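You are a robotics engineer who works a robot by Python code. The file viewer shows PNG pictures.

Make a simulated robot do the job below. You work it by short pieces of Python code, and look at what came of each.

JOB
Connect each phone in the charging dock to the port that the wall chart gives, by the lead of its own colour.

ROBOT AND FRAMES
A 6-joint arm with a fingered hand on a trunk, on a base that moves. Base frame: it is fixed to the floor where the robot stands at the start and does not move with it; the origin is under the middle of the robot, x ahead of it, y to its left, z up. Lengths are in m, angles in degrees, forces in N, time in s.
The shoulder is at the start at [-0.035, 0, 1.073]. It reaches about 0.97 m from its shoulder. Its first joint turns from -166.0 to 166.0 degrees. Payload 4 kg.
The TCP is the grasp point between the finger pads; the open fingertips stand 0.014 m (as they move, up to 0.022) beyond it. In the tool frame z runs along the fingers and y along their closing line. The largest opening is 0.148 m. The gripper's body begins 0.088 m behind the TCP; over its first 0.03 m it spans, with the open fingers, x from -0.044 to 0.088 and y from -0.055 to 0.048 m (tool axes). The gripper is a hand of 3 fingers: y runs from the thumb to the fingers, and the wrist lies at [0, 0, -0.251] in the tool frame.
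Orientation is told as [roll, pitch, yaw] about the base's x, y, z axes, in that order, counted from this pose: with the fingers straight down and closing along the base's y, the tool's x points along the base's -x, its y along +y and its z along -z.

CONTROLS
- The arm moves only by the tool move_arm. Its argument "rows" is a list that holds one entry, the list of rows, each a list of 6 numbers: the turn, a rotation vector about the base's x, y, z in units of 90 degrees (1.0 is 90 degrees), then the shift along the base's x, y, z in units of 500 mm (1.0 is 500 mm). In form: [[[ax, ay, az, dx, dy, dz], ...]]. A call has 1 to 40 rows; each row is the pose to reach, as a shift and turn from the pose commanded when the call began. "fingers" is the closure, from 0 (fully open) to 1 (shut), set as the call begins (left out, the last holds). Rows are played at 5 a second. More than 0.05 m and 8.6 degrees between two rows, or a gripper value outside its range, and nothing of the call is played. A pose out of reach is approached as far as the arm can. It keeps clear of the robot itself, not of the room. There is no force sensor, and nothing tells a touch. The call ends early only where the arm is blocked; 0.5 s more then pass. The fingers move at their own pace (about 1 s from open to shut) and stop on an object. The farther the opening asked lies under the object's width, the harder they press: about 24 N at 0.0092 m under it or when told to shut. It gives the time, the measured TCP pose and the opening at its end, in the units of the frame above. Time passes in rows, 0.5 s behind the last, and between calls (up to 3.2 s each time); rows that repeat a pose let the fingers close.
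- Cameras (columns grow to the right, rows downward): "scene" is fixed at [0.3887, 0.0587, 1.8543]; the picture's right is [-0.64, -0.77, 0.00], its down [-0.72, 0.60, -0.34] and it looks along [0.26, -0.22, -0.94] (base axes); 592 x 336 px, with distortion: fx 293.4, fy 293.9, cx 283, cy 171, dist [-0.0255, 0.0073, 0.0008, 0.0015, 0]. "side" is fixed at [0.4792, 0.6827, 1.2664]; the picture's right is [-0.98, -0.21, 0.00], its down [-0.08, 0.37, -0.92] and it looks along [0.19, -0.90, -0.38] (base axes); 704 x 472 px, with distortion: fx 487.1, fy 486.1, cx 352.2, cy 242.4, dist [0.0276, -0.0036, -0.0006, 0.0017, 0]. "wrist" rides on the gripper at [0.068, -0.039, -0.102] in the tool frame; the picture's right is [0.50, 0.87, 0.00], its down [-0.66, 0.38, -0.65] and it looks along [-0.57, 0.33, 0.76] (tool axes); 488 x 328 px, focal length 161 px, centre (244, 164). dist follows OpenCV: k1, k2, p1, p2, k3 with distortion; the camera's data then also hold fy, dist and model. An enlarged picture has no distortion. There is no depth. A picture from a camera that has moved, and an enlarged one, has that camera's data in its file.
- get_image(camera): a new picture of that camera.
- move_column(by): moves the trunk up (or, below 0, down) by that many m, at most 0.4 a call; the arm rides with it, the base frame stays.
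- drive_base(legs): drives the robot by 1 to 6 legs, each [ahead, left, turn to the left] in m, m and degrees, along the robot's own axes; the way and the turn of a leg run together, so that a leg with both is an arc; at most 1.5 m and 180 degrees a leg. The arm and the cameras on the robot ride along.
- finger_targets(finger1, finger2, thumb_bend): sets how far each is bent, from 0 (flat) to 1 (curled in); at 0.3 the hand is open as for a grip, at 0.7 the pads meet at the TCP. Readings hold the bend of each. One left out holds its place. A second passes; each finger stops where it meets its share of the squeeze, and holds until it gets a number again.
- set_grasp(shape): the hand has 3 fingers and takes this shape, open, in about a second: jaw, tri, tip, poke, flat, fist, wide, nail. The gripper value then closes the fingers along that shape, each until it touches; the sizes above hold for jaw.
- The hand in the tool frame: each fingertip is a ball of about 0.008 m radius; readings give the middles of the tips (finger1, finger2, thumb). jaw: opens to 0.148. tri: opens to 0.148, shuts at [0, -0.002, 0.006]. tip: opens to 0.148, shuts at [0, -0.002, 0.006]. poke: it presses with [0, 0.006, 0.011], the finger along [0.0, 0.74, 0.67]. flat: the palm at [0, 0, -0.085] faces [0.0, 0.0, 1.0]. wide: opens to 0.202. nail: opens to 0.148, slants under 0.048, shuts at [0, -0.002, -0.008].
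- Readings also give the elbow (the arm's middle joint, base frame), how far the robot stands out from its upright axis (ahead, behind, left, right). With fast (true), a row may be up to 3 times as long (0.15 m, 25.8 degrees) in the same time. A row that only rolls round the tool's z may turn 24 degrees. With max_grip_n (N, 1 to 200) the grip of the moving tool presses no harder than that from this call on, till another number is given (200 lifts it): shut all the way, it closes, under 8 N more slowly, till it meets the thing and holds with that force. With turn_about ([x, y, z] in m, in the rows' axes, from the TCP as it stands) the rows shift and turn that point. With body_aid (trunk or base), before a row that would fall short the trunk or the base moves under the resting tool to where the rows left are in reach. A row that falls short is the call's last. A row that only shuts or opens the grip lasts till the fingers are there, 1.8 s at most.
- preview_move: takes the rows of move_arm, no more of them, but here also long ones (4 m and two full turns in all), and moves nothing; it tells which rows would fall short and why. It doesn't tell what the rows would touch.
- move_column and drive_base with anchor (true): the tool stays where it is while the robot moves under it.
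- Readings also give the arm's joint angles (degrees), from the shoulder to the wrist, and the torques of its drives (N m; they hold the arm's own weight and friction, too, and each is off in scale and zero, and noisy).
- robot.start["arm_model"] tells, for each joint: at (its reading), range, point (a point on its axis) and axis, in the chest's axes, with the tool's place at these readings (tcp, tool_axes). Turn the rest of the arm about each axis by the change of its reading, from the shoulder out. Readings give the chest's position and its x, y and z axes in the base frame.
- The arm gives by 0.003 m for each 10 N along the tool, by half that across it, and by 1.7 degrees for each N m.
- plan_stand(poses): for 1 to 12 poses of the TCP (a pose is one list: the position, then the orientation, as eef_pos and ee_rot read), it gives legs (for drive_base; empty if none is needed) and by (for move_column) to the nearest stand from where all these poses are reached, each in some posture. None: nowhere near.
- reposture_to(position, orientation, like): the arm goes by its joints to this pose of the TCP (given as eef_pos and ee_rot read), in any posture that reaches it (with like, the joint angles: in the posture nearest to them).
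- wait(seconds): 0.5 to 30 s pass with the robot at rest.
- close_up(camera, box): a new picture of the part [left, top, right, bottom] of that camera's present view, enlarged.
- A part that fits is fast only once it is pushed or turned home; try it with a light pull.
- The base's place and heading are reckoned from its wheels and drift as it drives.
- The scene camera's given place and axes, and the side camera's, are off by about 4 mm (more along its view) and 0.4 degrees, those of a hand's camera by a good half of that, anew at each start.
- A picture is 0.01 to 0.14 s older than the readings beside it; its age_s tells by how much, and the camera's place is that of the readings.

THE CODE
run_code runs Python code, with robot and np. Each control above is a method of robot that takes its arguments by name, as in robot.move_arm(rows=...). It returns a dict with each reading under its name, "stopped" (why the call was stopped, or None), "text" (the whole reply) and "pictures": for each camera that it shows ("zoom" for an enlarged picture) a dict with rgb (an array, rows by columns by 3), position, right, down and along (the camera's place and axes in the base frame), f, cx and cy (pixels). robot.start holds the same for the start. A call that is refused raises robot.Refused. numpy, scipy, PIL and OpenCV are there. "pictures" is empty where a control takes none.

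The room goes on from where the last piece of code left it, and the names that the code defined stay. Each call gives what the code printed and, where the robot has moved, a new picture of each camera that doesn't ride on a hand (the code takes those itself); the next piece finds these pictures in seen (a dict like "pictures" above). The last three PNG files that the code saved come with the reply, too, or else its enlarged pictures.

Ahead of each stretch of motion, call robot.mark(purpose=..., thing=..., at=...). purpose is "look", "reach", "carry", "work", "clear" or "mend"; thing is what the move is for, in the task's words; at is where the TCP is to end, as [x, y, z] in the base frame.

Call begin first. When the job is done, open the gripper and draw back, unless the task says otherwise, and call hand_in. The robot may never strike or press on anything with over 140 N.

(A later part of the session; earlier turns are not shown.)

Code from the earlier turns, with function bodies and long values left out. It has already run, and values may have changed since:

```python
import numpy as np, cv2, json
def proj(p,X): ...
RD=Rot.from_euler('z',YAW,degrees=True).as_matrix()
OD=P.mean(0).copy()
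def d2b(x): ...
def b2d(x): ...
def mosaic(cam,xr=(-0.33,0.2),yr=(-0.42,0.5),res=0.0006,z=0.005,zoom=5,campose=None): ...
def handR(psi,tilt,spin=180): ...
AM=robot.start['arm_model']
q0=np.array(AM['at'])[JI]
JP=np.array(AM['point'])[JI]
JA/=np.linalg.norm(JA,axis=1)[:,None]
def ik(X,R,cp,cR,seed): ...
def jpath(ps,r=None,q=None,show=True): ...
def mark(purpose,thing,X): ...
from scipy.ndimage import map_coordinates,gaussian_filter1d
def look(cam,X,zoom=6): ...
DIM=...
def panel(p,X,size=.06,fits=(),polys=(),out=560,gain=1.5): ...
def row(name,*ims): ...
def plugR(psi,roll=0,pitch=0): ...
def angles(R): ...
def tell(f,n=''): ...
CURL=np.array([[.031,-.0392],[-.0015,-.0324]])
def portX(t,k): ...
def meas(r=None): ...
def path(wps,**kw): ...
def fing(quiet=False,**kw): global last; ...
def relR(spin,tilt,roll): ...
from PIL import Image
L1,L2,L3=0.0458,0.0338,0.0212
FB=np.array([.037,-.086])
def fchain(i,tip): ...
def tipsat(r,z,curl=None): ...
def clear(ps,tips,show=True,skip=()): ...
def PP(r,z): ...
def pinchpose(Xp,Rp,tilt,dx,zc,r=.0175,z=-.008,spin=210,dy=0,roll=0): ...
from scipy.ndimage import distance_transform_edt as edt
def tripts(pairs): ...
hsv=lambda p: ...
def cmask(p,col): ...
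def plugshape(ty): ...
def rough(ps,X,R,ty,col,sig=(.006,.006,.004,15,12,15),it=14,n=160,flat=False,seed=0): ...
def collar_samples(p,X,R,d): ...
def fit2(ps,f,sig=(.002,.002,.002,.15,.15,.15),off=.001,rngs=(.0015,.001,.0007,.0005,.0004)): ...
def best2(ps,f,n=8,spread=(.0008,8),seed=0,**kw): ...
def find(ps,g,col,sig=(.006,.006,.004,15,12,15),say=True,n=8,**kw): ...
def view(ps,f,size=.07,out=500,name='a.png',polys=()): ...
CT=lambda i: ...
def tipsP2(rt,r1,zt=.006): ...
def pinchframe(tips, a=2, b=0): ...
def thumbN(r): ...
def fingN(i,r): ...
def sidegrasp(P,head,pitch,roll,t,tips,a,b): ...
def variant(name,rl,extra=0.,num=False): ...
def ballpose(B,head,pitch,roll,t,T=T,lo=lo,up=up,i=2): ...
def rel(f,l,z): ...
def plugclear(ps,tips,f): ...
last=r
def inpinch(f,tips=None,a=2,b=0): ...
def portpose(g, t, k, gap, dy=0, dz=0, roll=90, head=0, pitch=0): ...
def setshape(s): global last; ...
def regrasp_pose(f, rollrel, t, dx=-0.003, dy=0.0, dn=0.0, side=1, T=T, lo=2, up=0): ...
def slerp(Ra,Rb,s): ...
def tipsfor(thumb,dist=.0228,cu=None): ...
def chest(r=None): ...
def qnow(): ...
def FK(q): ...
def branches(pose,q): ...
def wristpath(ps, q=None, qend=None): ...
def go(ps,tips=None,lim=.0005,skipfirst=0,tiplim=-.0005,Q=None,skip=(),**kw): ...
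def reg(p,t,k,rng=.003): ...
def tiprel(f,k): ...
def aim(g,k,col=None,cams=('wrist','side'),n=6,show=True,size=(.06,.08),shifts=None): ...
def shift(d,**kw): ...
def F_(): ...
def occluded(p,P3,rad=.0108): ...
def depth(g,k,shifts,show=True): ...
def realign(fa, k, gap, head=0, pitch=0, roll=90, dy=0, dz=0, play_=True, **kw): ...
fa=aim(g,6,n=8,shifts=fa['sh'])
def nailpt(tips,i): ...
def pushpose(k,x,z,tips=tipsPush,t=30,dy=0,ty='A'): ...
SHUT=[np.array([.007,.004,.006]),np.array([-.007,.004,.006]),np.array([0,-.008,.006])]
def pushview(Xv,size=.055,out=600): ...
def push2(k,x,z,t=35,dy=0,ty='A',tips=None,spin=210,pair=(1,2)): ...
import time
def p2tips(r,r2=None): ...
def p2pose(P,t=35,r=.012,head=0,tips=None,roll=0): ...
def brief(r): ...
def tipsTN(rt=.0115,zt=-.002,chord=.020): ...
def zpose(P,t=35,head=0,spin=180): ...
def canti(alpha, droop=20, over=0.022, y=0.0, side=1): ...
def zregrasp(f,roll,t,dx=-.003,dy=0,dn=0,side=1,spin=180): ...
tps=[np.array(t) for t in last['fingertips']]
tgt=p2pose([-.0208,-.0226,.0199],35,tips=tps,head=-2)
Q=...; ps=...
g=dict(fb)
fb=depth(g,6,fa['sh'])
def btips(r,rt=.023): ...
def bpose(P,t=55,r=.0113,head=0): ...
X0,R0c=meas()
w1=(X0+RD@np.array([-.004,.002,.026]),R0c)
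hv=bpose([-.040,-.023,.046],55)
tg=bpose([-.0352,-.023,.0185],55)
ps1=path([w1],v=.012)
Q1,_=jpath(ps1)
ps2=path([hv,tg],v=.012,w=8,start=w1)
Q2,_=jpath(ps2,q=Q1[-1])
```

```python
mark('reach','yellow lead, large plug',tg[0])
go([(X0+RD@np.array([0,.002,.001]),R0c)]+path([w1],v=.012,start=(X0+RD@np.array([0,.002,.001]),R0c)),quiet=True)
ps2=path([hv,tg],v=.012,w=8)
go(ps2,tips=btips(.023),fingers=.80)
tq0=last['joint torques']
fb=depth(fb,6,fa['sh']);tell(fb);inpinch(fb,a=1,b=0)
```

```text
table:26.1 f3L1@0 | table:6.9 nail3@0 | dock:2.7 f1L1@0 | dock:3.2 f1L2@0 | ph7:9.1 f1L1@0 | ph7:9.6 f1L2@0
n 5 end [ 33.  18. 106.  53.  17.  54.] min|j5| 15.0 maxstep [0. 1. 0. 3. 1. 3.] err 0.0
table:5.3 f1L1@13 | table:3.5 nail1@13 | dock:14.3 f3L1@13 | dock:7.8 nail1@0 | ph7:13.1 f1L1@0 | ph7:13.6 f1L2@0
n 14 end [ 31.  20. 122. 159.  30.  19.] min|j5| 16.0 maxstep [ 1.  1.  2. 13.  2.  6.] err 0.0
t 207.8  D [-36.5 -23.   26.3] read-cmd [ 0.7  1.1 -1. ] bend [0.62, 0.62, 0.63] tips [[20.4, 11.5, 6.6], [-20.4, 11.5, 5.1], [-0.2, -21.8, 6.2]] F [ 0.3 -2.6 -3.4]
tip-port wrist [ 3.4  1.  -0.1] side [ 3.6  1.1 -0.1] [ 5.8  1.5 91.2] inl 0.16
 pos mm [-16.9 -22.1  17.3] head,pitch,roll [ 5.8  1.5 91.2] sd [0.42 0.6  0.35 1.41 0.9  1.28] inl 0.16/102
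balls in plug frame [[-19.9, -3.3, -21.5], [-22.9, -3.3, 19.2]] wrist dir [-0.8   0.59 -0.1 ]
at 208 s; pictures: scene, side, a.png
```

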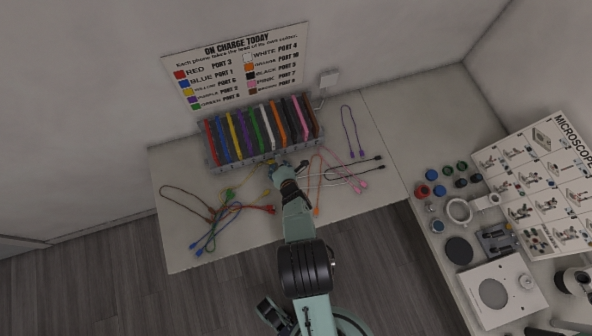

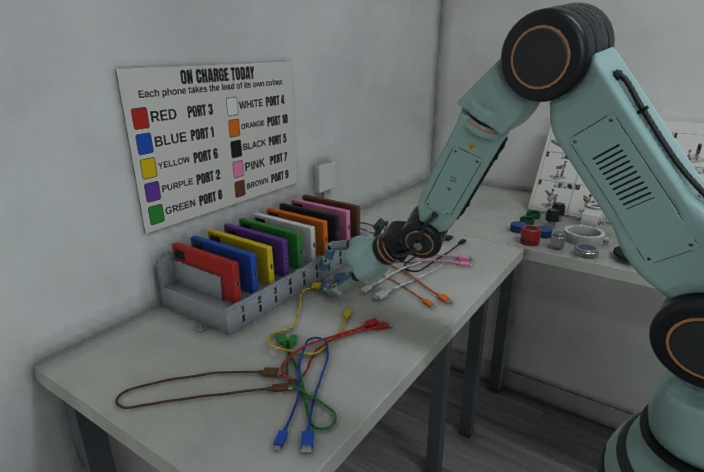

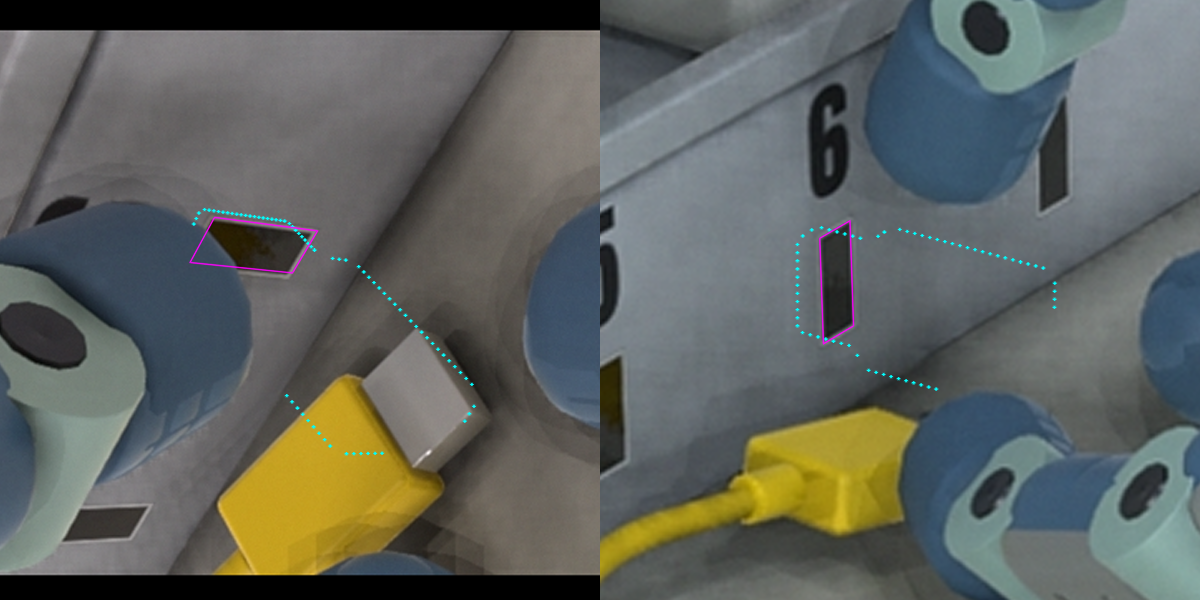

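```python
print(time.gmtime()[3:6])
m=mosaic('scene',xr=(-0.33,0.06),yr=(-0.44,0.47),res=0.0006)
Image.fromarray(m).save('a.png')
m2=mosaic('side',xr=(-0.33,0.06),yr=(-0.44,0.47),res=0.0006)
Image.fromarray(m2).save('b.png')
```

```text
(7, 45, 48)
at 208 s; pictures: a.png, b.png
```

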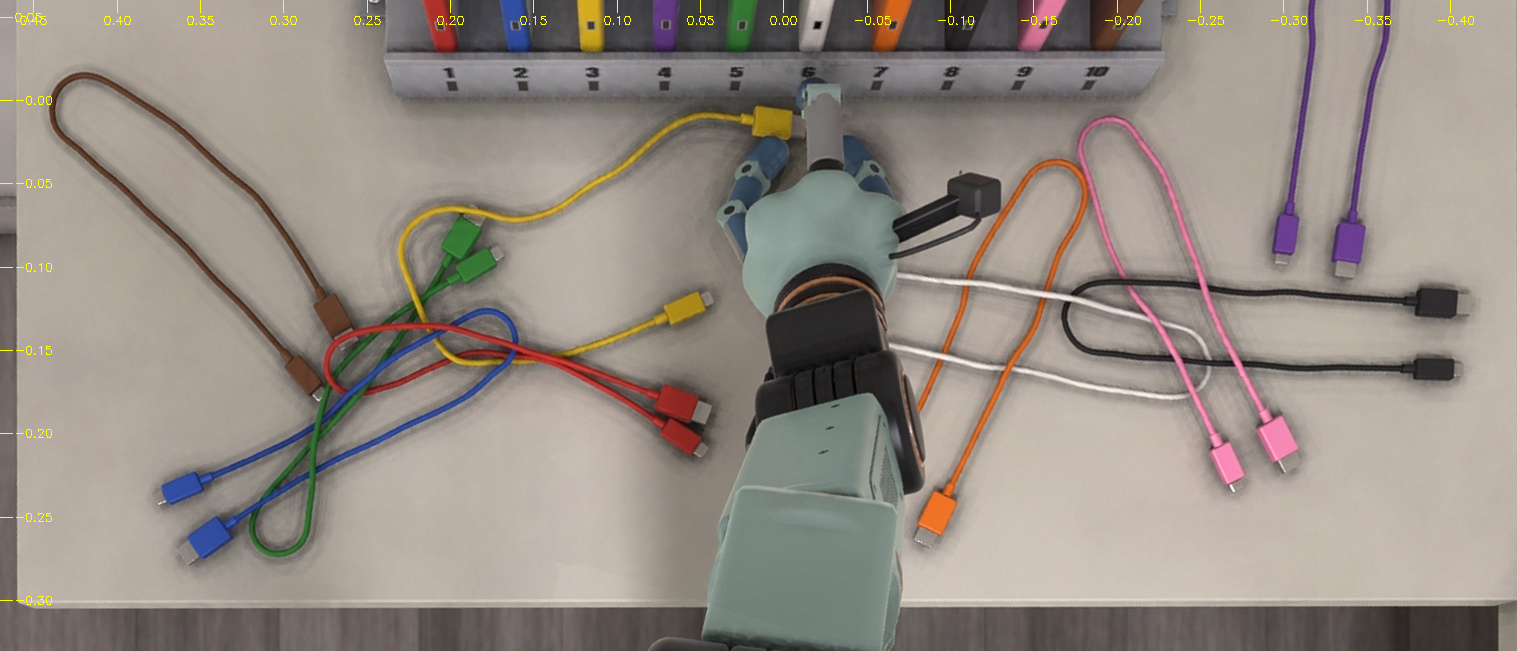

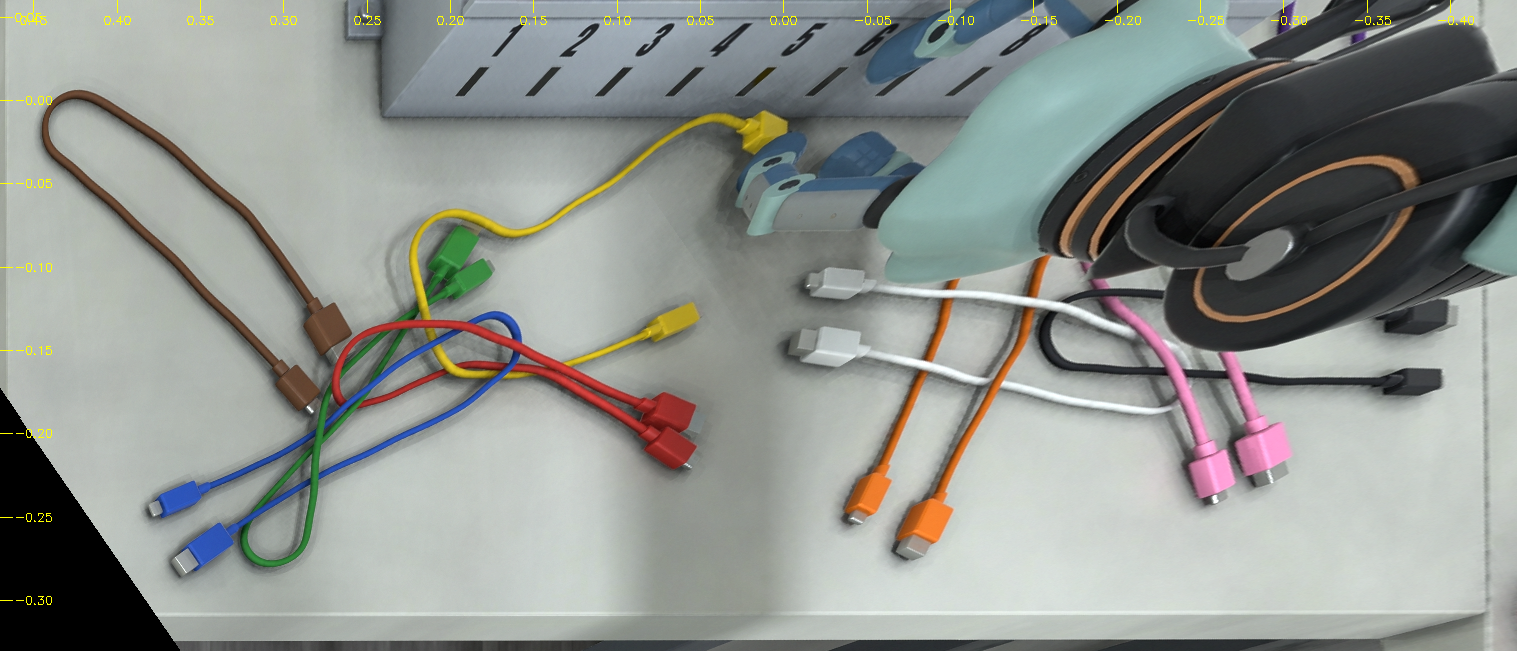

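```python
TZ=[np.array([.0055,.003,.0055]),np.array([-.0055,.003,.0055]),np.array([0,-.0175,.006])]
TZo=[TZ[0],TZ[1],np.array([0,-.033,.006])]
OZ=np.array([0,-.0072,.0057])
for over,dr in ((.028,22),(.034,28),(.040,35)):
  for al in (25,35,45,55):
    f=canti(al,droop=dr,over=over);s=''
    for t,ro in ((40,90),(40,80),(40,70),(32,90),(32,80)):
        a=clear([zregrasp(f,ro,t,dx=-.005,dn=.003)],TZo,show=False)
        s+=f" | t{t} r{ro} {min(a['table'][0],a['tabletip'][0])*1e3:4.0f} {a['table'][1]:5s}"
    print(int(over*1e3),dr,al,s)
for sp in (180,172):
  for t in (35,40,45): print(sp,t,end=' ');clear([zpose([-.0168,-.021,.0185],t,spin=sp)],TZ)
print(L1,L2,L3,FB,CURL,[fchain(0,TZ[0])*1e3])
```

```text
28 22 25  | t40 r90  -20 f3L0  | t40 r80  -14 f3L0  | t40 r70   -8 f3L0  | t32 r90  -16 palm  | t32 r80   -5 f3L0 
28 22 35  | t40 r90  -11 palm  | t40 r80   -3 f3L0  | t40 r70    3 f3L0  | t32 r90   -1 f3L0  | t32 r80    3 f3L1 
28 22 45  | t40 r90   -0 f3L1  | t40 r80    3 f3L1  | t40 r70    5 f3L1  | t32 r90    1 f3L1  | t32 r80    3 f3L1 
28 22 55  | t40 r90   -1 f3L1  | t40 r80    2 f3L1  | t40 r70    2 f3L1  | t32 r90   -2 f3L1  | t32 r80    1 f3L1 
34 28 25  | t40 r90  -17 f3L0  | t40 r80  -10 f3L0  | t40 r70   -3 f3L0  | t32 r90  -11 palm  | t32 r80   -3 f3L0 
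34 28 35  | t40 r90   -7 palm  | t40 r80   -1 f3L0  | t40 r70    6 f3L0  | t32 r90    1 f3L0  | t32 r80    5 f3L1 
34 28 45  | t40 r90    1 f3L0  | t40 r80    5 f3L1  | t40 r70    5 f2L1  | t32 r90    3 f3L1  | t32 r80    6 f3L1 
34 28 55  | t40 r90    1 f3L1  | t40 r80    4 f3L1  | t40 r70    2 f2L1  | t32 r90    1 f3L1  | t32 r80    4 f3L1 
40 35 25  | t40 r90  -14 f3L0  | t40 r80   -8 f3L0  | t40 r70   -1 f3L0  | t32 r90   -7 f3L0  | t32 r80   -2 f3L0 
40 35 35  | t40 r90   -6 f3L0  | t40 r80   -0 f3L0  | t40 r70    8 f3L0  | t32 r90    2 f3L0  | t32 r80    7 f3L0 
40 35 45  | t40 r90    1 f3L0  | t40 r80    7 f3L1  | t40 r70    5 f2L1  | t32 r90    5 f3L1  | t32 r80    8 f3L1 
40 35 55  | t40 r90    3 f3L1  | t40 r80    3 f2L1  | t40 r70    1 f2L1  | t32 r90    3 f3L1  | t32 r80    5 f2L1 
180 35 table:7.2 f2L1@0 | table:5.0 nail3@0 | dock:-2.6 f1L1@0 | dock:-2.1 f1L2@0 | ph6:9.2 f1L1@0 | ph6:9.7 f1L2@0
180 40 table:5.1 f2L1@0 | table:5.2 nail3@0 | dock:-0.6 f1L1@0 | dock:-0.1 f1L2@0 | ph6:10.4 f1L1@0 | ph6:10.9 f1L2@0
180 45 table:3.1 f2L1@0 | table:3.6 f2L2@0 | dock:1.4 f1L1@0 | dock:1.9 f1L2@0 | ph6:11.9 f1L1@0 | ph6:12.4 f1L2@0
172 35 table:5.8 f2L1@0 | table:5.6 nail3@0 | dock:-0.3 f1L1@0 | dock:0.2 f1L2@0 | ph7:12.2 f1L1@0 | ph7:12.7 f1L2@0
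172 40 table:3.6 f2L1@0 | table:4.1 f2L2@0 | dock:1.5 f1L1@0 | dock:2.0 f1L2@0 | ph7:13.4 f1L1@0 | ph7:13.9 f1L2@0
172 45 table:1.4 f2L1@0 | table:1.9 f2L2@0 | dock:3.4 f1L1@0 | dock:3.3 nail3@0 | ph7:14.7 f1L1@0 | ph7:15.2 f1L2@0
0.0458 0.0338 0.0212 [ 0.037 -0.086] [[ 0.031  -0.0392]
 [-0.0015 -0.0324]] [array([[ 32.0429,  18.5   , -86.    ],
       [ 25.8718,  14.9371, -40.7577],
       [ 20.2994,  11.7198,  -6.926 ],
       [  5.5   ,   3.    ,   5.5   ]])]
at 208 s; pictures: none, as the robot has not moved
```

```python
def flatg(x,y,head,ty): return dict(X=d2b([x,y,DIM[ty][2]/2]),R=plugR(head),ty=ty,d=DIM[ty])
def locate(g,col,cams=('wrist','side','scene'),sig=(.006,.006,.0015,12,3,4),name='a.png',size=.07,**kw):
    ps=[look(c,g['X'],4 if c=='wrist' else 6) for c in cams]
    f=find(ps,g,col,sig,**kw);view(ps,f,size,out=460,name=name);f['ps']=ps;return f
fy=locate(flatg(-.013,.006,-95,'A'),'yellow',cams=('wrist','side','scene'))
c=b2d(fy['X'])
def cpose(P,t,head=0): R=handR(head,t,90);return d2b(P)-R@np.array([0,.0035,.005]),R
for x in (-.016,-.018): clear([cpose([x,c[1],.0145],55)],SHUT)
```

```text
fit pos mm [-17.5  -1.7   6.9] head,pitch,roll [-93.6 -12.1  -0.7] sd [0.2  0.26 0.42 0.74 0.53 0.36] inl 0.85/179
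   offsets [[-0.2, -0.0, -0.2], [-0.0, -0.2, 0.0]] rough [-17.3  -1.    6.9] [-95.  -9.  -9.]
table:3.9 f1L1@0 | table:4.3 nail1@0 | dock:-0.6 f3L1@0 | dock:-0.1 f3L2@0 | ph6:10.3 f3L1@0 | ph6:10.8 f3L2@0
table:3.9 f1L1@0 | table:4.3 nail1@0 | dock:1.4 f3L1@0 | dock:1.9 f3L2@0 | ph6:11.9 f3L1@0 | ph6:12.4 f3L2@0
at 208 s; pictures: a.png
```

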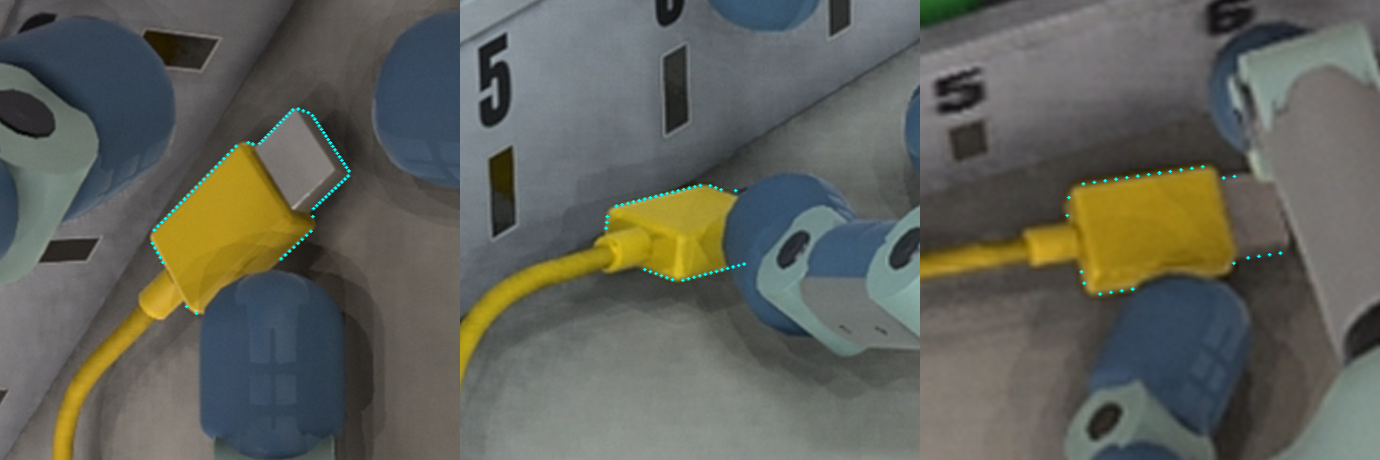

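```python
X0,R0c=meas()
hd=-6
wps=[(X0+RD@np.array([0,0,.008]),R0c),cpose([-.021,-.002,.026],55,hd),cpose([-.0205,-.002,.0143],55,hd)]
ps1=path(wps,v=.01,w=6);Q1,_=jpath(ps1);print(Q1[:,3].round())
clear(ps1[2:],SHUT)
wp2=[cpose([-.078,.012,.0143],42,hd)]
ps2=path(wp2,v=.012,w=6,start=ps1[-1]);Q2,_=jpath(ps2,q=Q1[-1]);print(Q2[:,3].round());clear(ps2,SHUT)
fw=flatg(-.11,-.03,84,'C')
print(plugclear(ps2,SHUT,fw))
g=flatg(-.076,.012,-90,'A');clear([pinchpose(g['X'],g['R'],30,-.003,.007,r=.0225)],tipsat(.0225,-.008))
```

```text
n 7 end [ 28.  21. 119. 164.  26.  20.] min|j5| 25.0 maxstep [1. 1. 1. 4. 1. 2.] err 15.6
[158. 160. 164. 164. 164. 164. 164.]
table:3.7 f1L1@4 | table:4.1 nail1@4 | dock:3.9 f3L1@4 | dock:4.4 f3L2@4 | ph6:13.4 f3L1@4 | ph6:13.9 f3L2@4
n 7 end [ 25.  14. 123. 164.   9.  22.] min|j5| 9.0 maxstep [1. 2. 1. 0. 3. 0.] err 15.1
[164. 164. 164. 164. 164. 164. 164.]
table:3.9 f1L1@0 | table:2.3 nail1@6 | dock:6.4 f3L1@0 | dock:6.9 f3L2@0 | ph6:15.9 f3L1@0 | ph6:16.4 f3L2@0
(np.float64(0.004), 'f1L1', 6)
table:0.3 f3L1@0 | table:-3.5 nail3@0 | dock:13.6 f3L0@0 | ph5:-10.9 cam@0
at 208 s; pictures: none, as the robot has not moved
```

```python
hd=7
wps=[(X0+RD@np.array([0,0,.008]),R0c),cpose([-.021,-.002,.026],55,hd),cpose([-.0200,-.002,.0143],55,hd)]
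ps1=path(wps,v=.01,w=6);Q1,_=jpath(ps1);print(Q1[:,3].round())
clear(ps1[2:],SHUT)
wp2=[cpose([-.060,.008,.0145],42,hd+2),cpose([-.101,.020,.0148],28,hd+2)]
ps2=path(wp2,v=.012,w=6,start=ps1[-1]);Q2,_=jpath(ps2,q=Q1[-1]);print(Q2[:,3:].round().T);clear(ps2,SHUT)
print(plugclear(ps2,SHUT,fw),plugclear(ps2,SHUT,flatg(-.124,.06,-70,'C')))
g=flatg(-.098,.02,-88,'A');clear([pinchpose(g['X'],g['R'],30,-.003,.007,r=.0225)],tipsat(.0225,-.008))
```

```text
n 7 end [ 31.  22. 119. 147.  31.  25.] min|j5| 29.0 maxstep [0. 1. 1. 4. 1. 2.] err 0.0
[158. 156. 153. 149. 147. 147. 147.]
table:3.7 f1L1@4 | table:4.1 nail1@4 | dock:3.4 f3L1@4 | dock:3.9 f3L2@4 | ph6:13.8 f3L1@4 | ph6:14.3 f3L2@4
n 9 end [ 28.  13. 116.  45.  17. 126.] min|j5| 14.0 maxstep [ 1.  2.  1. 22.  4. 22.] err 0.0
[[146. 141. 133. 121. 105.  85.  63.  49.  45.]
 [ 30.  27.  23.  19.  16.  14.  15.  16.  17.]
 [ 26.  31.  38.  49.  65.  86. 108. 122. 126.]]
table:3.9 f2L1@0 | table:1.7 nail1@8 | dock:5.8 f3L1@0 | dock:6.3 f3L2@0 | ph6:16.2 f3L1@0 | ph6:16.7 f3L2@0
(np.float64(0.0052), 'f1L1', 6) (np.float64(0.0051), 'f2L1', 8)
table:0.3 f3L1@0 | table:-3.5 nail3@0 | ph5:11.5 cam@0
at 208 s; pictures: none, as the robot has not moved
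```

```python
mark('mend','yellow lead, large plug',ps2[-1][0])
go(ps1,tips=SHUT,skipfirst=2,fingers=1.0,max_grip_n=12)
ps2=path(wp2,v=.012,w=5)
go(ps2,tips=SHUT)
g=flatg(-.098,.02,-88,'A')
row('a.png',*[panel(look(c,g['X'],3),g['X'],.14,out=500) for c in ('wrist','side','scene')])
```

```text
table:3.7 f1L1@4 | table:4.1 nail1@4 | dock:3.4 f3L1@4 | dock:3.9 f3L2@4 | ph6:13.8 f3L1@4 | ph6:14.3 f3L2@4
n 7 end [ 31.  22. 119. 147.  31.  25.] min|j5| 29.0 maxstep [0. 1. 1. 4. 1. 2.] err 0.0
t 209.6  D [-22.1  -2.3  20. ] read-cmd [-0.4  0.6  1.4] bend [0.71, 0.71, 0.7] tips [[5.9, 2.2, 5.0], [-5.8, 2.0, 5.1], [-0.2, -6.1, 6.4]] F [0.2 0.3 5.8]
table:3.9 f2L1@0 | table:1.7 nail1@8 | dock:5.8 f3L1@0 | dock:6.3 f3L2@0 | ph6:16.2 f3L1@0 | ph6:16.7 f3L2@0
n 9 end [ 28.  13. 116.  45.  17. 126.] min|j5| 14.0 maxstep [ 1.  2.  1. 22.  4. 22.] err 0.0
t 211.9  D [-100.3   20.1   20.9] read-cmd [1.8 1.3 0.2] bend [0.71, 0.71, 0.7] tips [[5.6, 3.9, 4.6], [-5.7, 3.8, 4.6], [-0.2, -6.1, 6.4]] F [-6.7  2.2  5.8]
at 212 s; pictures: scene, side, a.png
```

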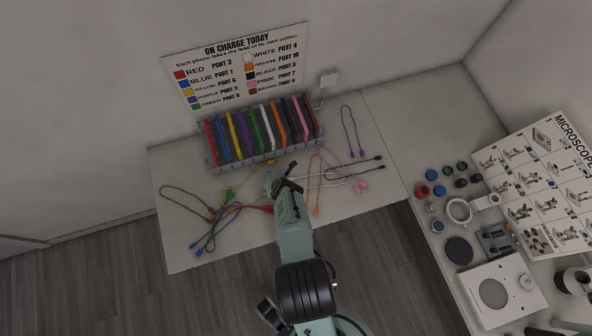

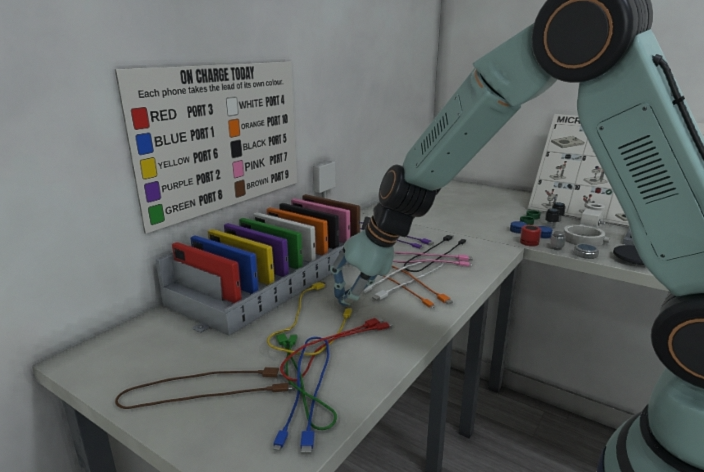

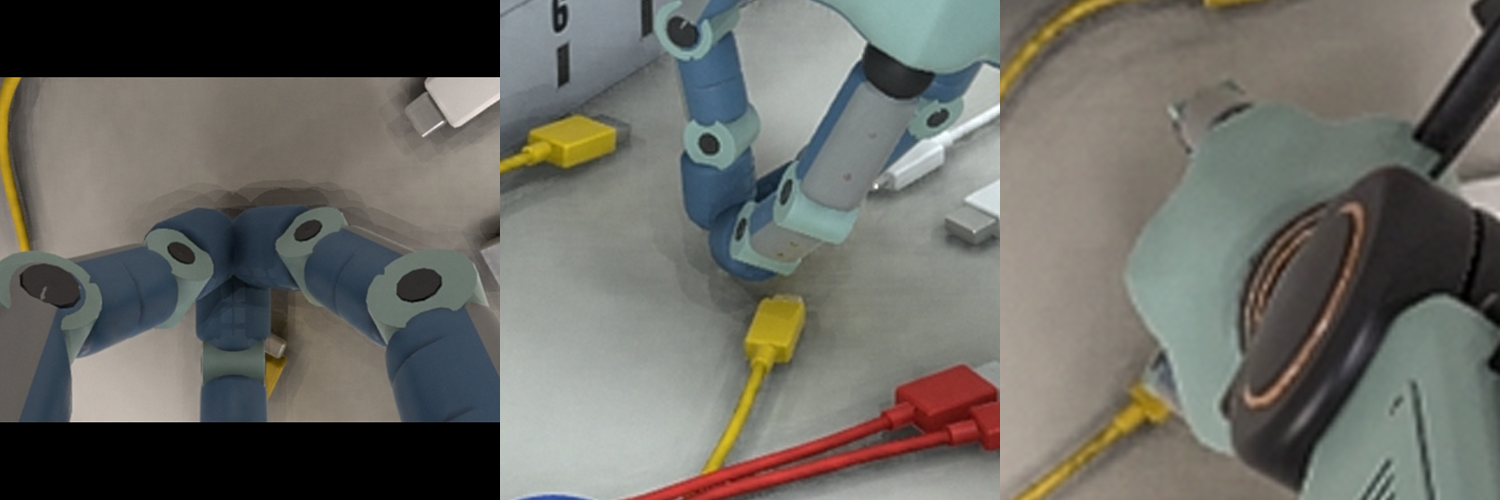

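```python
Xc=d2b([-.035,.07,.008])
pa=look('side',Xc,4);pb=look('scene',Xc,5);pc=look('wrist',Xc,2)
row('a.png',*[panel(p,Xc,.2,out=600) for p in (pa,pb,pc)])
def trace(ps,col,P0,u0,n=30,step=.008,show=True):
    # follow a cord in 3D from P0 along u0, in several views
    ds=[]
    for p in ps:
        m=cmask(p,col);ds.append(cv2.GaussianBlur((edt(m)-edt(~m)).astype(np.float32),(0,0),.8))
    P=np.array(P0,float);u=np.array(u0,float);out=[P.copy()]
    g=np.stack(np.meshgrid(np.arange(-.005,.0051,.00025),np.arange(-.004,.0041,.00025)),-1).reshape(-1,2)
    for k in range(n):
        l=np.cross([0,0,1],u);l/=np.linalg.norm(l);w=np.cross(u,l);C=P+u*step+np.outer(g[:,0],l)+np.outer(g[:,1],w);v=-(g**2).sum(1)*1e6*.05;vs=[]
        for p,dm in zip(ps,ds):
            q=proj(p,C);s=map_coordinates(dm,[q[:,1],q[:,0]],order=1,cval=-99)/(p['f']/np.linalg.norm(p['position']-P))*1e3;s=np.clip(s,-2,1.8);v=v+s;vs.append(s)
        v=v-np.maximum(0,.0017-(C[:,2]-OD[2]))*1e3
        i=v.argmax()
        if sum(s[i]>0 for s in vs)<1: break
        un=C[i]-P;un/=np.linalg.norm(un);P=P+un*step;u=un;out.append(P.copy())
    out=np.array(out)
    if show: print(((out-OD)@RD*1e3).round(0).astype(int).tolist())
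    return out
fy=locate(fy,'yellow',cams=('side','scene','wrist'),name='b.png')
cb=trace([pa,pb,pc],'yellow',fy['X']-fy['R'][:,0]*.019,-fy['R'][:,0],n=20)
```

```text
fit pos mm [-17.9  -1.5   5.8] head,pitch,roll [-93.2  -8.9  -0.3] sd [0.55 0.46 0.27 0.67 0.37 0.27] inl 0.80/254
   offsets [[0.1, 0.1, 0.0], [-0.4, 0.3, -0.8]] rough [-18.   -0.7   5.6] [-91. -11.  -6.]
[[-17, 17, 9], [-17, 25, 10], [-16, 33, 10], [-16, 41, 10], [-17, 49, 9], [-19, 56, 7], [-24, 63, 7], [-28, 70, 5], [-33, 76, 4], [-38, 82, 3], [-42, 89, 2], [-46, 95, 2], [-51, 102, 3], [-54, 109, 2], [-59, 116, 2], [-64, 122, 3], [-68, 128, 5], [-73, 134, 8], [-77, 139, 12], [-80, 142, 19], [-82, 141, 27]]
at 212 s; pictures: a.png, b.png
```

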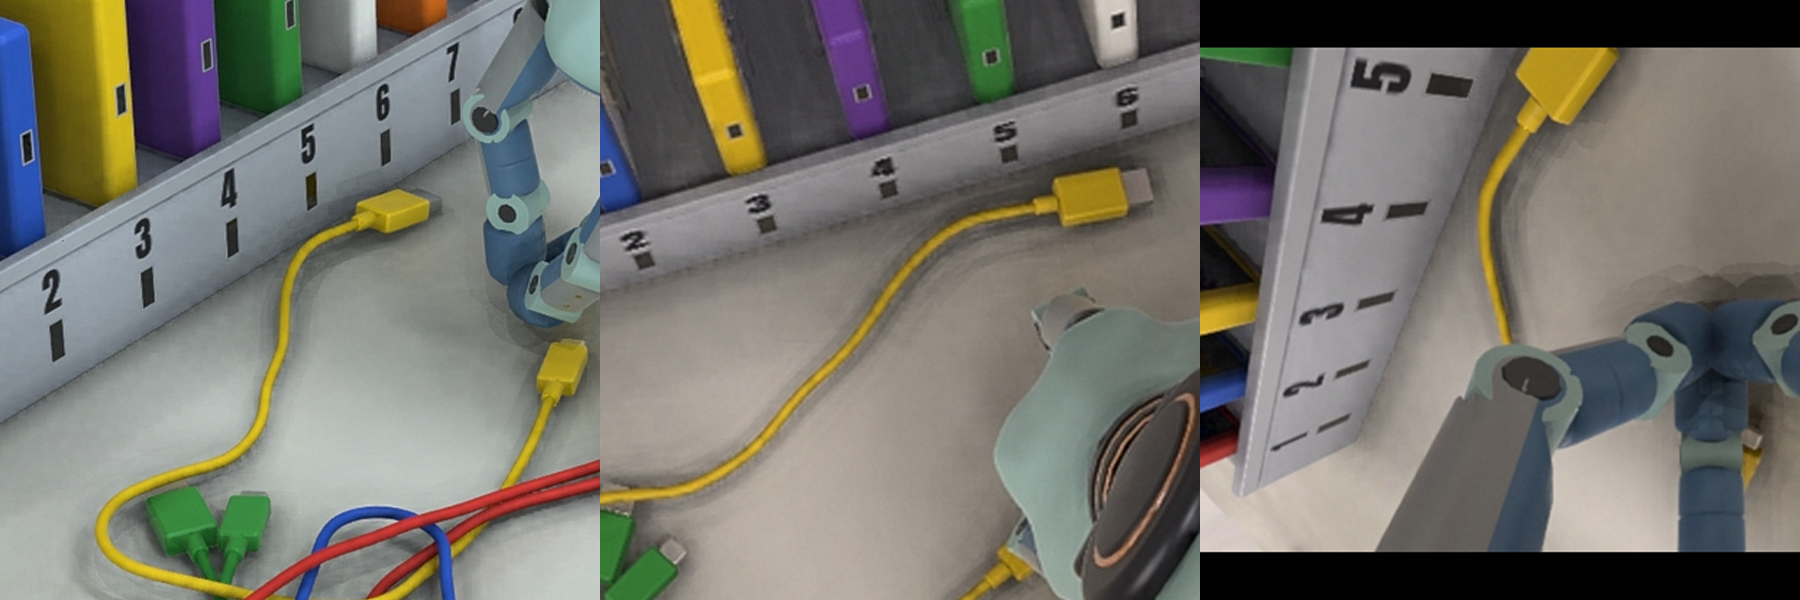

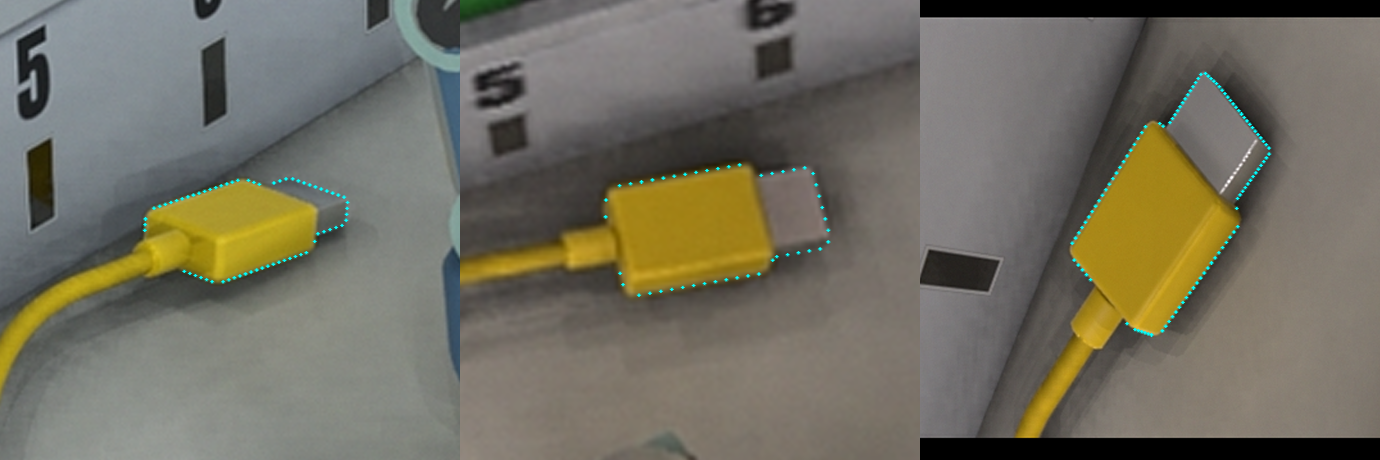

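```python
fbl=locate(flatg(-.262,.345,120,'A'),'blue',cams=('side','scene'))
fblC=locate(flatg(-.233,.362,110,'C'),'blue',cams=('side','scene'),name='b.png')
def allbr(pose,r=None):
    cp,cR=chest(r);out=[]
    W=cR.T@(pose[0]-pose[1][:,2]*.251-cp)
    q0_=qnow().copy()
    for seed in ([0,50,0],[120,50,0],[-120,50,0],[0,-50,0],[120,-50,0],[-120,-50,0]):
      for s6 in (-110,0,110):
        q,e=ik(pose[0],pose[1],cp,cR,np.r_[q0_[:3],seed[0],seed[1],s6])
        if e<.5 and not any(np.abs(q-o).max()<2 for o in out): out.append(q)
        if len(out)>=2: return out
    return out
def showbr(n,pose): print(n,[b.round().astype(int).tolist() for b in allbr(pose)])
showbr('pick',pinchpose(fbl['X'],fbl['R'],30,-.003,.007,r=.0225))
fc=canti(45,droop=28,over=.034,y=.385)
showbr('place',pinchpose(fc['X'],plugR(135),30,-.003,.007,r=.0225))
showbr('regrasp',zregrasp(fc,80,38,dx=-.005))
for k in (1,3,6,8,10): showbr(f'port{k}',zpose([-.025,(5.5-k)*.042,.018],38))
print(qnow())
```

```text
fit pos mm [-265.7  336.8    4.7] head,pitch,roll [125.4   5.4  -1.3] sd [0.82 0.07 0.65 0.75 0.3  0.17] inl 0.61/182
   offsets [[-0.6, -0.0, -0.1]] rough [-265.6  336.4    4.8] [125.   6.  -8.]
fit pos mm [-236.4  354.2    3.3] head,pitch,roll [113.4   0.4   1. ] sd [0.74 0.32 0.75 1.78 0.49 0.26] inl 0.83/146
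   offsets [[-0.4, -0.3, -0.2]] rough [-236.1  353.     3.6] [115.   6. -13.]
pick [[0, 22, 104, 42, 58, -72], [0, 22, 104, -138, -58, 108]]
place [[-14, 21, 104, 34, 54, -62], [-14, 21, 104, -146, -54, 118]]
regrasp [[-5, 22, 141, -51, -62, -14], [-5, 22, 141, 129, 62, 166]]
port1 [[5, 20, 105, 119, -11, -15], [5, 20, 105, -61, 11, 165]]
port3 [[16, 19, 109, -34, 3, 132], [16, 19, 109, 146, -3, -48]]
port6 [[32, 20, 109, -101, -11, -172], [31, 20, 109, 79, 11, 8]]
port8 [[41, 23, 105, 77, 18, 4]]
port10 [[50, 28, 98, 71, 26, 4]]
[ 28.4  13.4 115.6  44.2  17.3 126.9]
at 212 s; pictures: a.png, b.png
```

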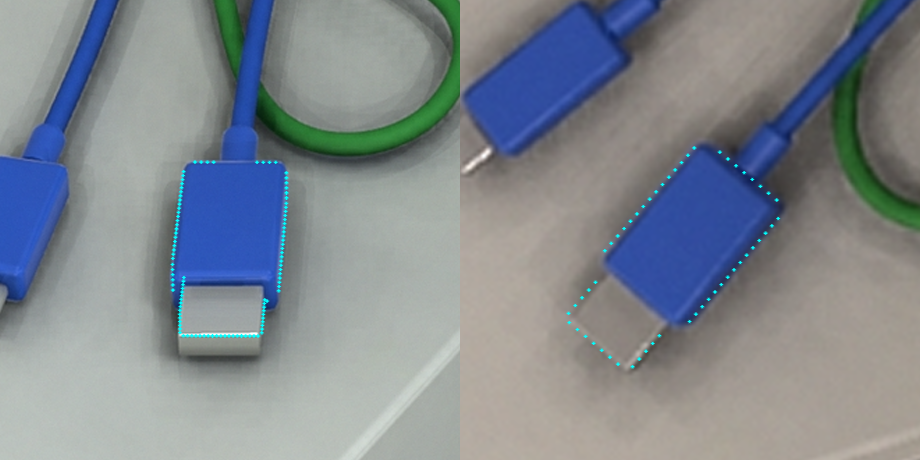

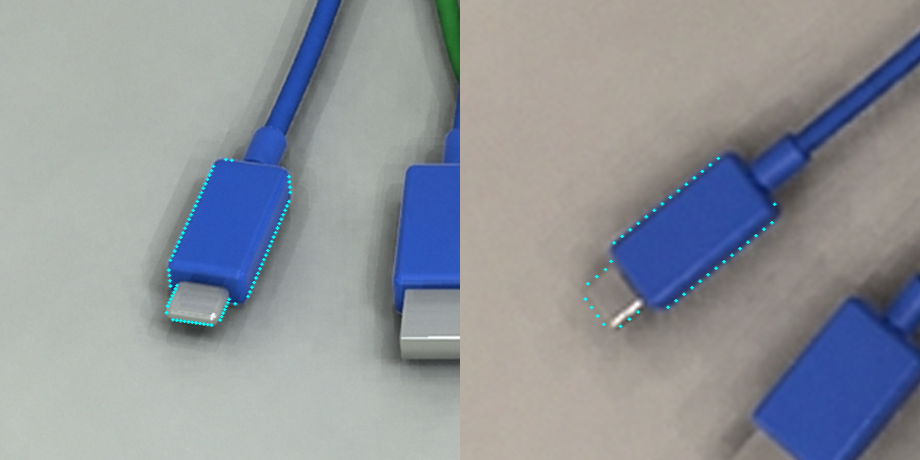

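```python
from scipy.spatial.transform import Rotation as Rot
_JA=np.array([a/np.linalg.norm(a) for a in JA]);_T0=np.array(AM['tool_axes']).T;_W0=np.array(JP[4]);_WT=_T0.T@(_W0-np.array(AM['tcp']))
_B=np.c_[np.cross(_JA[4],_JA[3]),_JA[4],_JA[3]];_u,_s,_vt=np.linalg.svd(_B);_B=_u@_vt
def _rod(a,th):
    K=np.array([[0,-a[2],a[1]],[a[2],0,-a[0]],[-a[1],a[0],0]]);return np.eye(3)+np.sin(th)*K+(1-np.cos(th))*K@K
def fkq(q,n=6):
    R=np.eye(3);t=np.zeros(3);o=[];ax=[]
    for i in range(n):
        o.append(R@JP[i]+t);ax.append(R@_JA[i]);Ri=_rod(_JA[i],np.radians(q[i]-q0[i]));t=t+R@(JP[i]-Ri@JP[i]);R=R@Ri
    return R,t,o,ax
def solve3(P,q,w=None):
    # q1..q3 so that the wrist centre (w None) or the TCP (wrist joints w) is at P (chest axes)
    q=np.array(q[:3],float)
    for k in range(40):
        R,t,o,ax=fkq(q,3) if w is None else fkq(np.r_[q,w]);p=R@(_W0 if w is None else np.array(AM['tcp']))+t;e=P-p
        if np.linalg.norm(e)<1e-6: break
        J=np.array([np.cross(ax[i],p-o[i]) for i in range(3)]).T;d=np.linalg.solve(J.T@J+1e-6*np.eye(3),J.T@e);q+=np.degrees(d*min(1,.3/np.abs(d).max()))
    return q,np.linalg.norm(e)
wrap=lambda a:(np.asarray(a)+180)%360-180
QLO=np.array([-160,-82,8,-160,-111,-167]);QHI=np.array([160,116,145,160,111,167])
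def sols(pose,r=None,lim=True,ch=None):
    cp,cR=ch or chest(r);X=cR.T@(pose[0]-cp);R=cR.T@pose[1];W=X+R@_WT
    q,e=solve3(W,[-np.degrees(np.arctan2(W[1],W[0]-.03)),20,100])
    if e>1e-4: return []
    M=_B.T@(fkq(q,3)[0].T@R@_T0.T@_rod(_JA[4],np.radians(q0[4])))@_B
    b=np.degrees(np.arccos(np.clip(M[2,2],-1,1)));a=np.degrees(np.arctan2(M[1,2],M[0,2]));c=np.degrees(np.arctan2(M[2,1],-M[2,0]))
    out=[np.r_[q,wrap(q0[3]+a+180*s),b*(1-2*s),wrap(q0[5]+c+180*s)] for s in (0,1)]
    return [o for o in out if not lim or ((o>=QLO)&(o<=QHI)).all()]
def FKq(q,ch=None):
    cp,cR=ch or chest();R,t,_,_=fkq(q);return cp+cR@(R@np.array(AM['tcp'])+t),cR@R@_T0
rot=lambda A,B_:np.degrees(Rot.from_matrix(A@B_.T).magnitude())
for pose in [meas(),zregrasp(fc,80,38,dx=-.005),zpose([-.025,.189,.018],38)]:
    for q in sols(pose,lim=False): X,R=FKq(q);print(q.round(1),np.linalg.norm(X-pose[0])*1e3,rot(R,pose[1]))
def curq():
    qs=sols(meas(),lim=False);qn=qnow();q=min(qs,key=lambda b:np.abs(wrap(b-qn)).sum())
    if abs(qn[4])<4: s=q[3]+q[5];q=np.r_[q[:3],qn[3],qn[4],qn[5]+wrap(s-qn[3]-qn[5])]
    return q
def route(keys,v=.035,w=7.8,wj=13,blend=.35,start=None,then=(),show=True,ease=True):
    # keys: poses; the TCP runs through their positions, the wrist joints evenly between their solutions; 'then': later poses that count for the choice of posture
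    P0,qs=start if start else (meas(),curq());ch=chest();cp,cR=ch
    C=[sols(k) for k in list(keys)+list(then)]
    for i,c in enumerate(C):
        if not c: raise RuntimeError(f'key {i} out of reach {[b.round().tolist() for b in sols((list(keys)+list(then))[i],lim=False)]}')
    best=[(0,[qs])]
    for c in C: best=[min(((s+np.abs(q-l[-1])[3:].max()+.3*np.abs(q-l[-1])[3:].sum(),l+[q]) for s,l in best),key=lambda z:z[0]) for q in c]
    QK=np.array(min(best,key=lambda z:z[0])[1]);later=QK[len(keys)+1:];QK=QK[:len(keys)+1];X=np.array([P0[0]]+[k[0] for k in keys])
    L=[]
    for i in range(len(keys)):
        Rs=[FKq(QK[i]+(QK[i+1]-QK[i])*u,ch)[1] for u in np.linspace(0,1,9)];a=max(rot(Rs[j+1],Rs[j]) for j in range(8))*8
        L.append(max(np.linalg.norm(X[i+1]-X[i])/v,a/w,np.abs(QK[i+1]-QK[i])[3:].max()/wj,1e-3))
    for it in range(6):
        S=np.r_[0,np.cumsum(L)];T_=S[-1];ramp=min(2.,T_/2) if ease else 0;n=max(1,int(np.ceil(T_+ramp)));ps=[];Q=[];q=QK[0][:3]
        for k in range(1,n+1):
            t=k*(T_+ramp)/n
            s=t*t/2/ramp if (ramp>0 and t<ramp) else (T_-(T_+ramp-t)**2/2/ramp if (ramp>0 and t>T_) else t-ramp/2);s=min(max(s,0),T_)
            hw=min(blend*3,s,T_-s) if len(keys)>1 else 0;ss=np.clip(s+np.linspace(-hw,hw,5),0,T_)
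            P=np.array([np.interp(ss,S,X[:,j]).mean() for j in range(3)]);wq=np.array([np.interp(ss,S,QK[:,j]).mean() for j in (3,4,5)])
            q,e=solve3(cR.T@(P-cp),q,wq)
            if e>1e-4: raise RuntimeError('way out of reach')
            Q.append(np.r_[q,wq]);ps.append((P,FKq(Q[-1],ch)[1]))
        ps[-1]=(np.array(keys[-1][0]),keys[-1][1]);al=[P0]+ps
        m=max(max(rot(al[i+1][1],al[i][1])/8.4,np.linalg.norm(al[i+1][0]-al[i][0])/.049) for i in range(n))
        if m<=1: break
        L=[l*m*1.03 for l in L]
    if show: print('rows',n,'keys',[k[3:].round().astype(int).tolist() for k in QK],'later',[k[3:].round().astype(int).tolist() for k in later])
    return ps,np.array(Q)
def run(keys,tips=None,rk={},**kw):
    ps,Q=route(keys,**rk);return go(ps,tips=tips,Q=Q,**kw)
print(curq(),qnow())
```

```text
[ 28.5  13.3 115.8  44.9  17.1 126.1] 0.11828733790508635 0.0062756691925182325
[  28.5   13.3  115.8 -135.1  -17.1  -53.9] 0.053842818403186186 0.001258323206597588
[ -5.   22.5 140.6 128.9  62.  165.6] 0.10951659719060386 0.005360410725453869
[ -5.   22.5 140.6 -51.1 -62.  -14.4] 0.09611608634408676 0.005192790899987393
[  5.4  20.5 105.3 -60.8  10.8 164.6] 0.1424742092037546 0.006273041819339804
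[  5.4  20.5 105.3 119.2 -10.8 -15.4] 0.07471646167433357 0.001463493263926192
[ 28.4778  13.3454 115.813   44.8722  17.1417 126.1362] [ 28.4  13.4 115.6  44.2  17.3 126.9]
at 212 s; pictures: none, as the robot has not moved
```

```python
def flatfit(ps,g,col,sig=(.006,.006,.0015,12,3,4),say=True,n=5):
    c=rough(ps,g['X'],g['R'],g['ty'],col,sig);d=b2d(c['X']);h=angles(c['R'])[0]
    fs=[best2(ps,c,n=n),best2(ps,flatg(d[0],d[1],h,g['ty']),n=n,spread=(.0008,2),sig=(.002,.002,.0006,.04,.04,.15))]
    f=max(fs,key=lambda a:a['inl']+(.03 if a is fs[1] else 0))
    if say: tell(f,col);print('   offsets',(f['O'][1:]@RD*1e3).round(1).tolist(),'inl',[round(a['inl'],2) for a in fs])
    return f
def locate(g,col,cams=('wrist','side','scene'),name='a.png',size=.07,**kw):
    ps=[look(c,g['X'],4 if c=='wrist' else 6) for c in cams]
    f=flatfit(ps,g,col,**kw);view(ps,f,size,out=400,name=name);f['ps']=ps;return f
fbl=locate(fbl,'blue',cams=('side','scene'))
NAILo=tipsat(.021,-.008);NAILc=tipsat(.0168,-.008)
def pickpose(f,zc,tilt=30,dx=-.003,dy=0): return pinchpose(f['X'],plugR(angles(f['R'])[0]),tilt,dx,zc,r=.0225,dy=dy)
X0,R0c=meas()
hv=pickpose(fbl,.022)
mid=(d2b([-.17,.17,.085]),slerp(R0c,hv[1],.45) if False else handR(70,15,190))
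ps,Q=route([(X0+np.array([0,0,.02]),R0c),mid])
clear(ps[-1:],tipsat(.082,.006))
ps2,Q2=route([pickpose(fbl,.05),hv],start=(mid,Q[-1]));clear(ps2,tipsat(.05,0))
for dr,ov in ((0,.034),(8,.034),(15,.034)):
    fc=canti(45,droop=dr,over=ov,y=.385);R=fc['R']@relR(210,30,0);P=fc['X']+fc['R']@np.array([-.0005,0,.005]);clear([(P-R@PP(.0168,-.008),R)],tipsat(.03,-.006))
```

```text
blue pos mm [-265.6  336.9    3.7] head,pitch,roll [124.5  -2.6  -0.8] sd [0.47 0.06 0.49 0.69 0.38 0.15] inl 0.63/188
   offsets [[-0.8, -0.1, -0.2]] inl [0.6, 0.63]
rows 24 keys [[45, 17, 126], [39, 19, 132], [22, 50, 5]] later []

rows 13 keys [[22, 50, 5], [34, 59, -61], [36, 56, -63]] later []
table:12.5 f3L1@12 | table:-5.6 nail3@12
table:0.1 f2L1@0 | table:-3.6 f2L2@0
table:-2.1 f2L1@0 | table:-6.4 f2L2@0
table:-4.1 f2L1@0 | table:-9.5 f2L2@0
at 212 s; pictures: a.png
```

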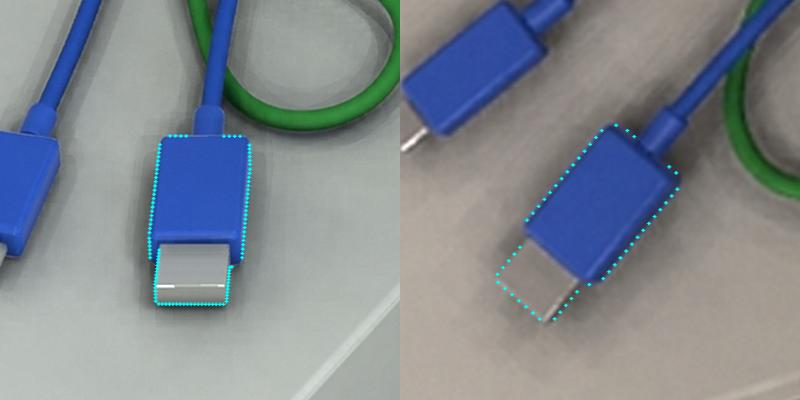

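```python
mark('reach','blue lead, large plug',pickpose(fbl,.007)[0])
go(ps,Q=Q,max_grip_n=200,quiet=True)
setshape('nail')
run([pickpose(fbl,.05),hv],tips=NAILo,fingers=.82)
tq0=last['joint torques']
fbl=locate(fbl,'blue',cams=('wrist','side'))
inpinch(fbl,a=2,b=1)
```

```text
table:20.0 f1L1@0 | table:11.1 nail1@0
rows 13 keys [[22, 50, 5], [34, 59, -61], [36, 56, -63]] later []
table:15.5 f3L1@12 | table:11.9 nail3@12
t 221.1  D [-271.7  345.8   20.7] read-cmd [ 0.1  2.  -0.6] bend [0.68, 0.68, 0.56] tips [[19.1, 10.5, -8.0], [-17.7, 10.9, -7.8], [0.2, -20.8, -8.4]] F [-1.8 -2.5  1.6]
blue pos mm [-265.5  336.8    3.1] head,pitch,roll [124.3  -3.5  -0.1] sd [0.09 0.18 0.31 0.76 0.49 0.2 ] inl 0.76/177
   offsets [[0.3, -0.3, 0.3]] inl [0.76, 0.76]
balls in plug frame [[-3.4, 18.1, 19.6], [-2.7, -18.3, 19.2]] wrist dir [-0.55 -0.    0.83]
at 221 s; pictures: scene, side, a.png
```

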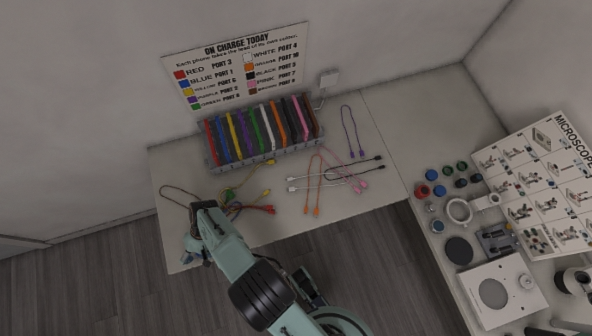

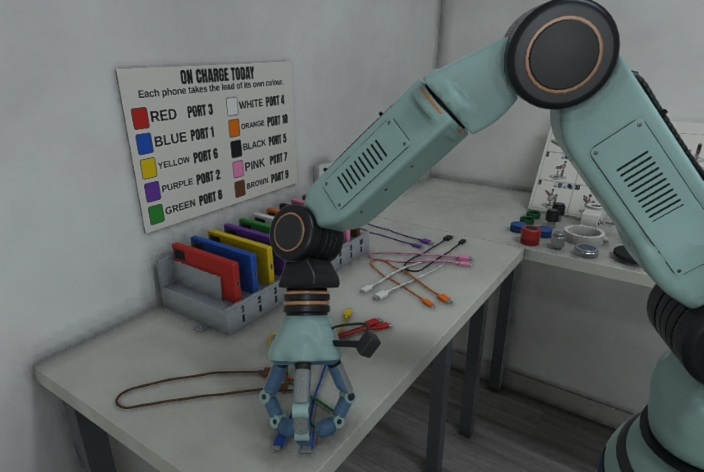

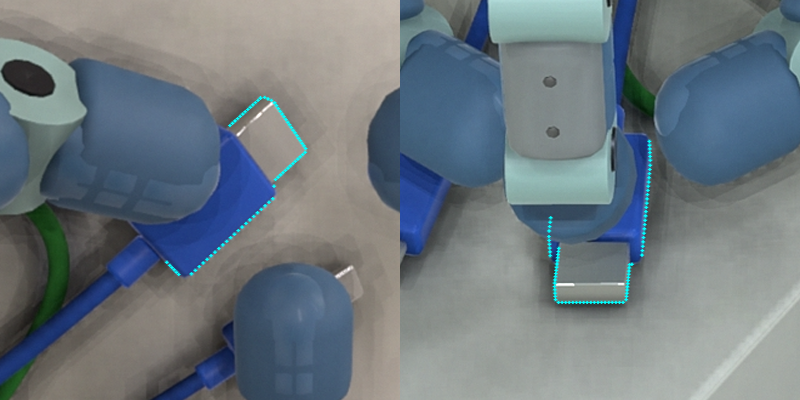

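```python
JAWo=tipsat(.021,.006)
def jawpick(f,zc,tilt=20,dx=-.003,dy=0,r=.017): return pinchpose(f['X'],plugR(angles(f['R'])[0]),tilt,dx,zc,r=r,z=.006,dy=dy)
for t in (15,20,30):
    print(t,'nail',plugclear([pinchpose(fbl['X'],plugR(124.3),t,-.003,.009,r=.017)],NAILc,fblC),'jaw',plugclear([jawpick(fbl,.008,t)],tipsat(.017,.006),fblC),plugclear([jawpick(fbl,.008,t)],JAWo,fblC))
X0,R0c=meas()
print([(b2d(X0+R0c@t)*1e3).round(1) for t in JAWo])
```

```text
15 nail (np.float64(-0.0022), 'f2L2', 0) jaw (np.float64(-0.0002), 'f2L2', 0) (np.float64(-0.002), 'f2L2', 0)
20 nail (np.float64(-0.0029), 'f2L2', 0) jaw (np.float64(-0.0007), 'f2L2', 0) (np.float64(-0.0026), 'f2L2', 0)
30 nail (np.float64(-0.0045), 'f2L2', 0) jaw (np.float64(-0.0017), 'f2L2', 0) (np.float64(-0.004), 'f2L2', 0)
[array([-283.7,  363.2,   26. ]), array([-253.3,  351. ,   10.3]), array([-283.2,  330.4,   10.3])]
at 221 s; pictures: none, as the robot has not moved
```

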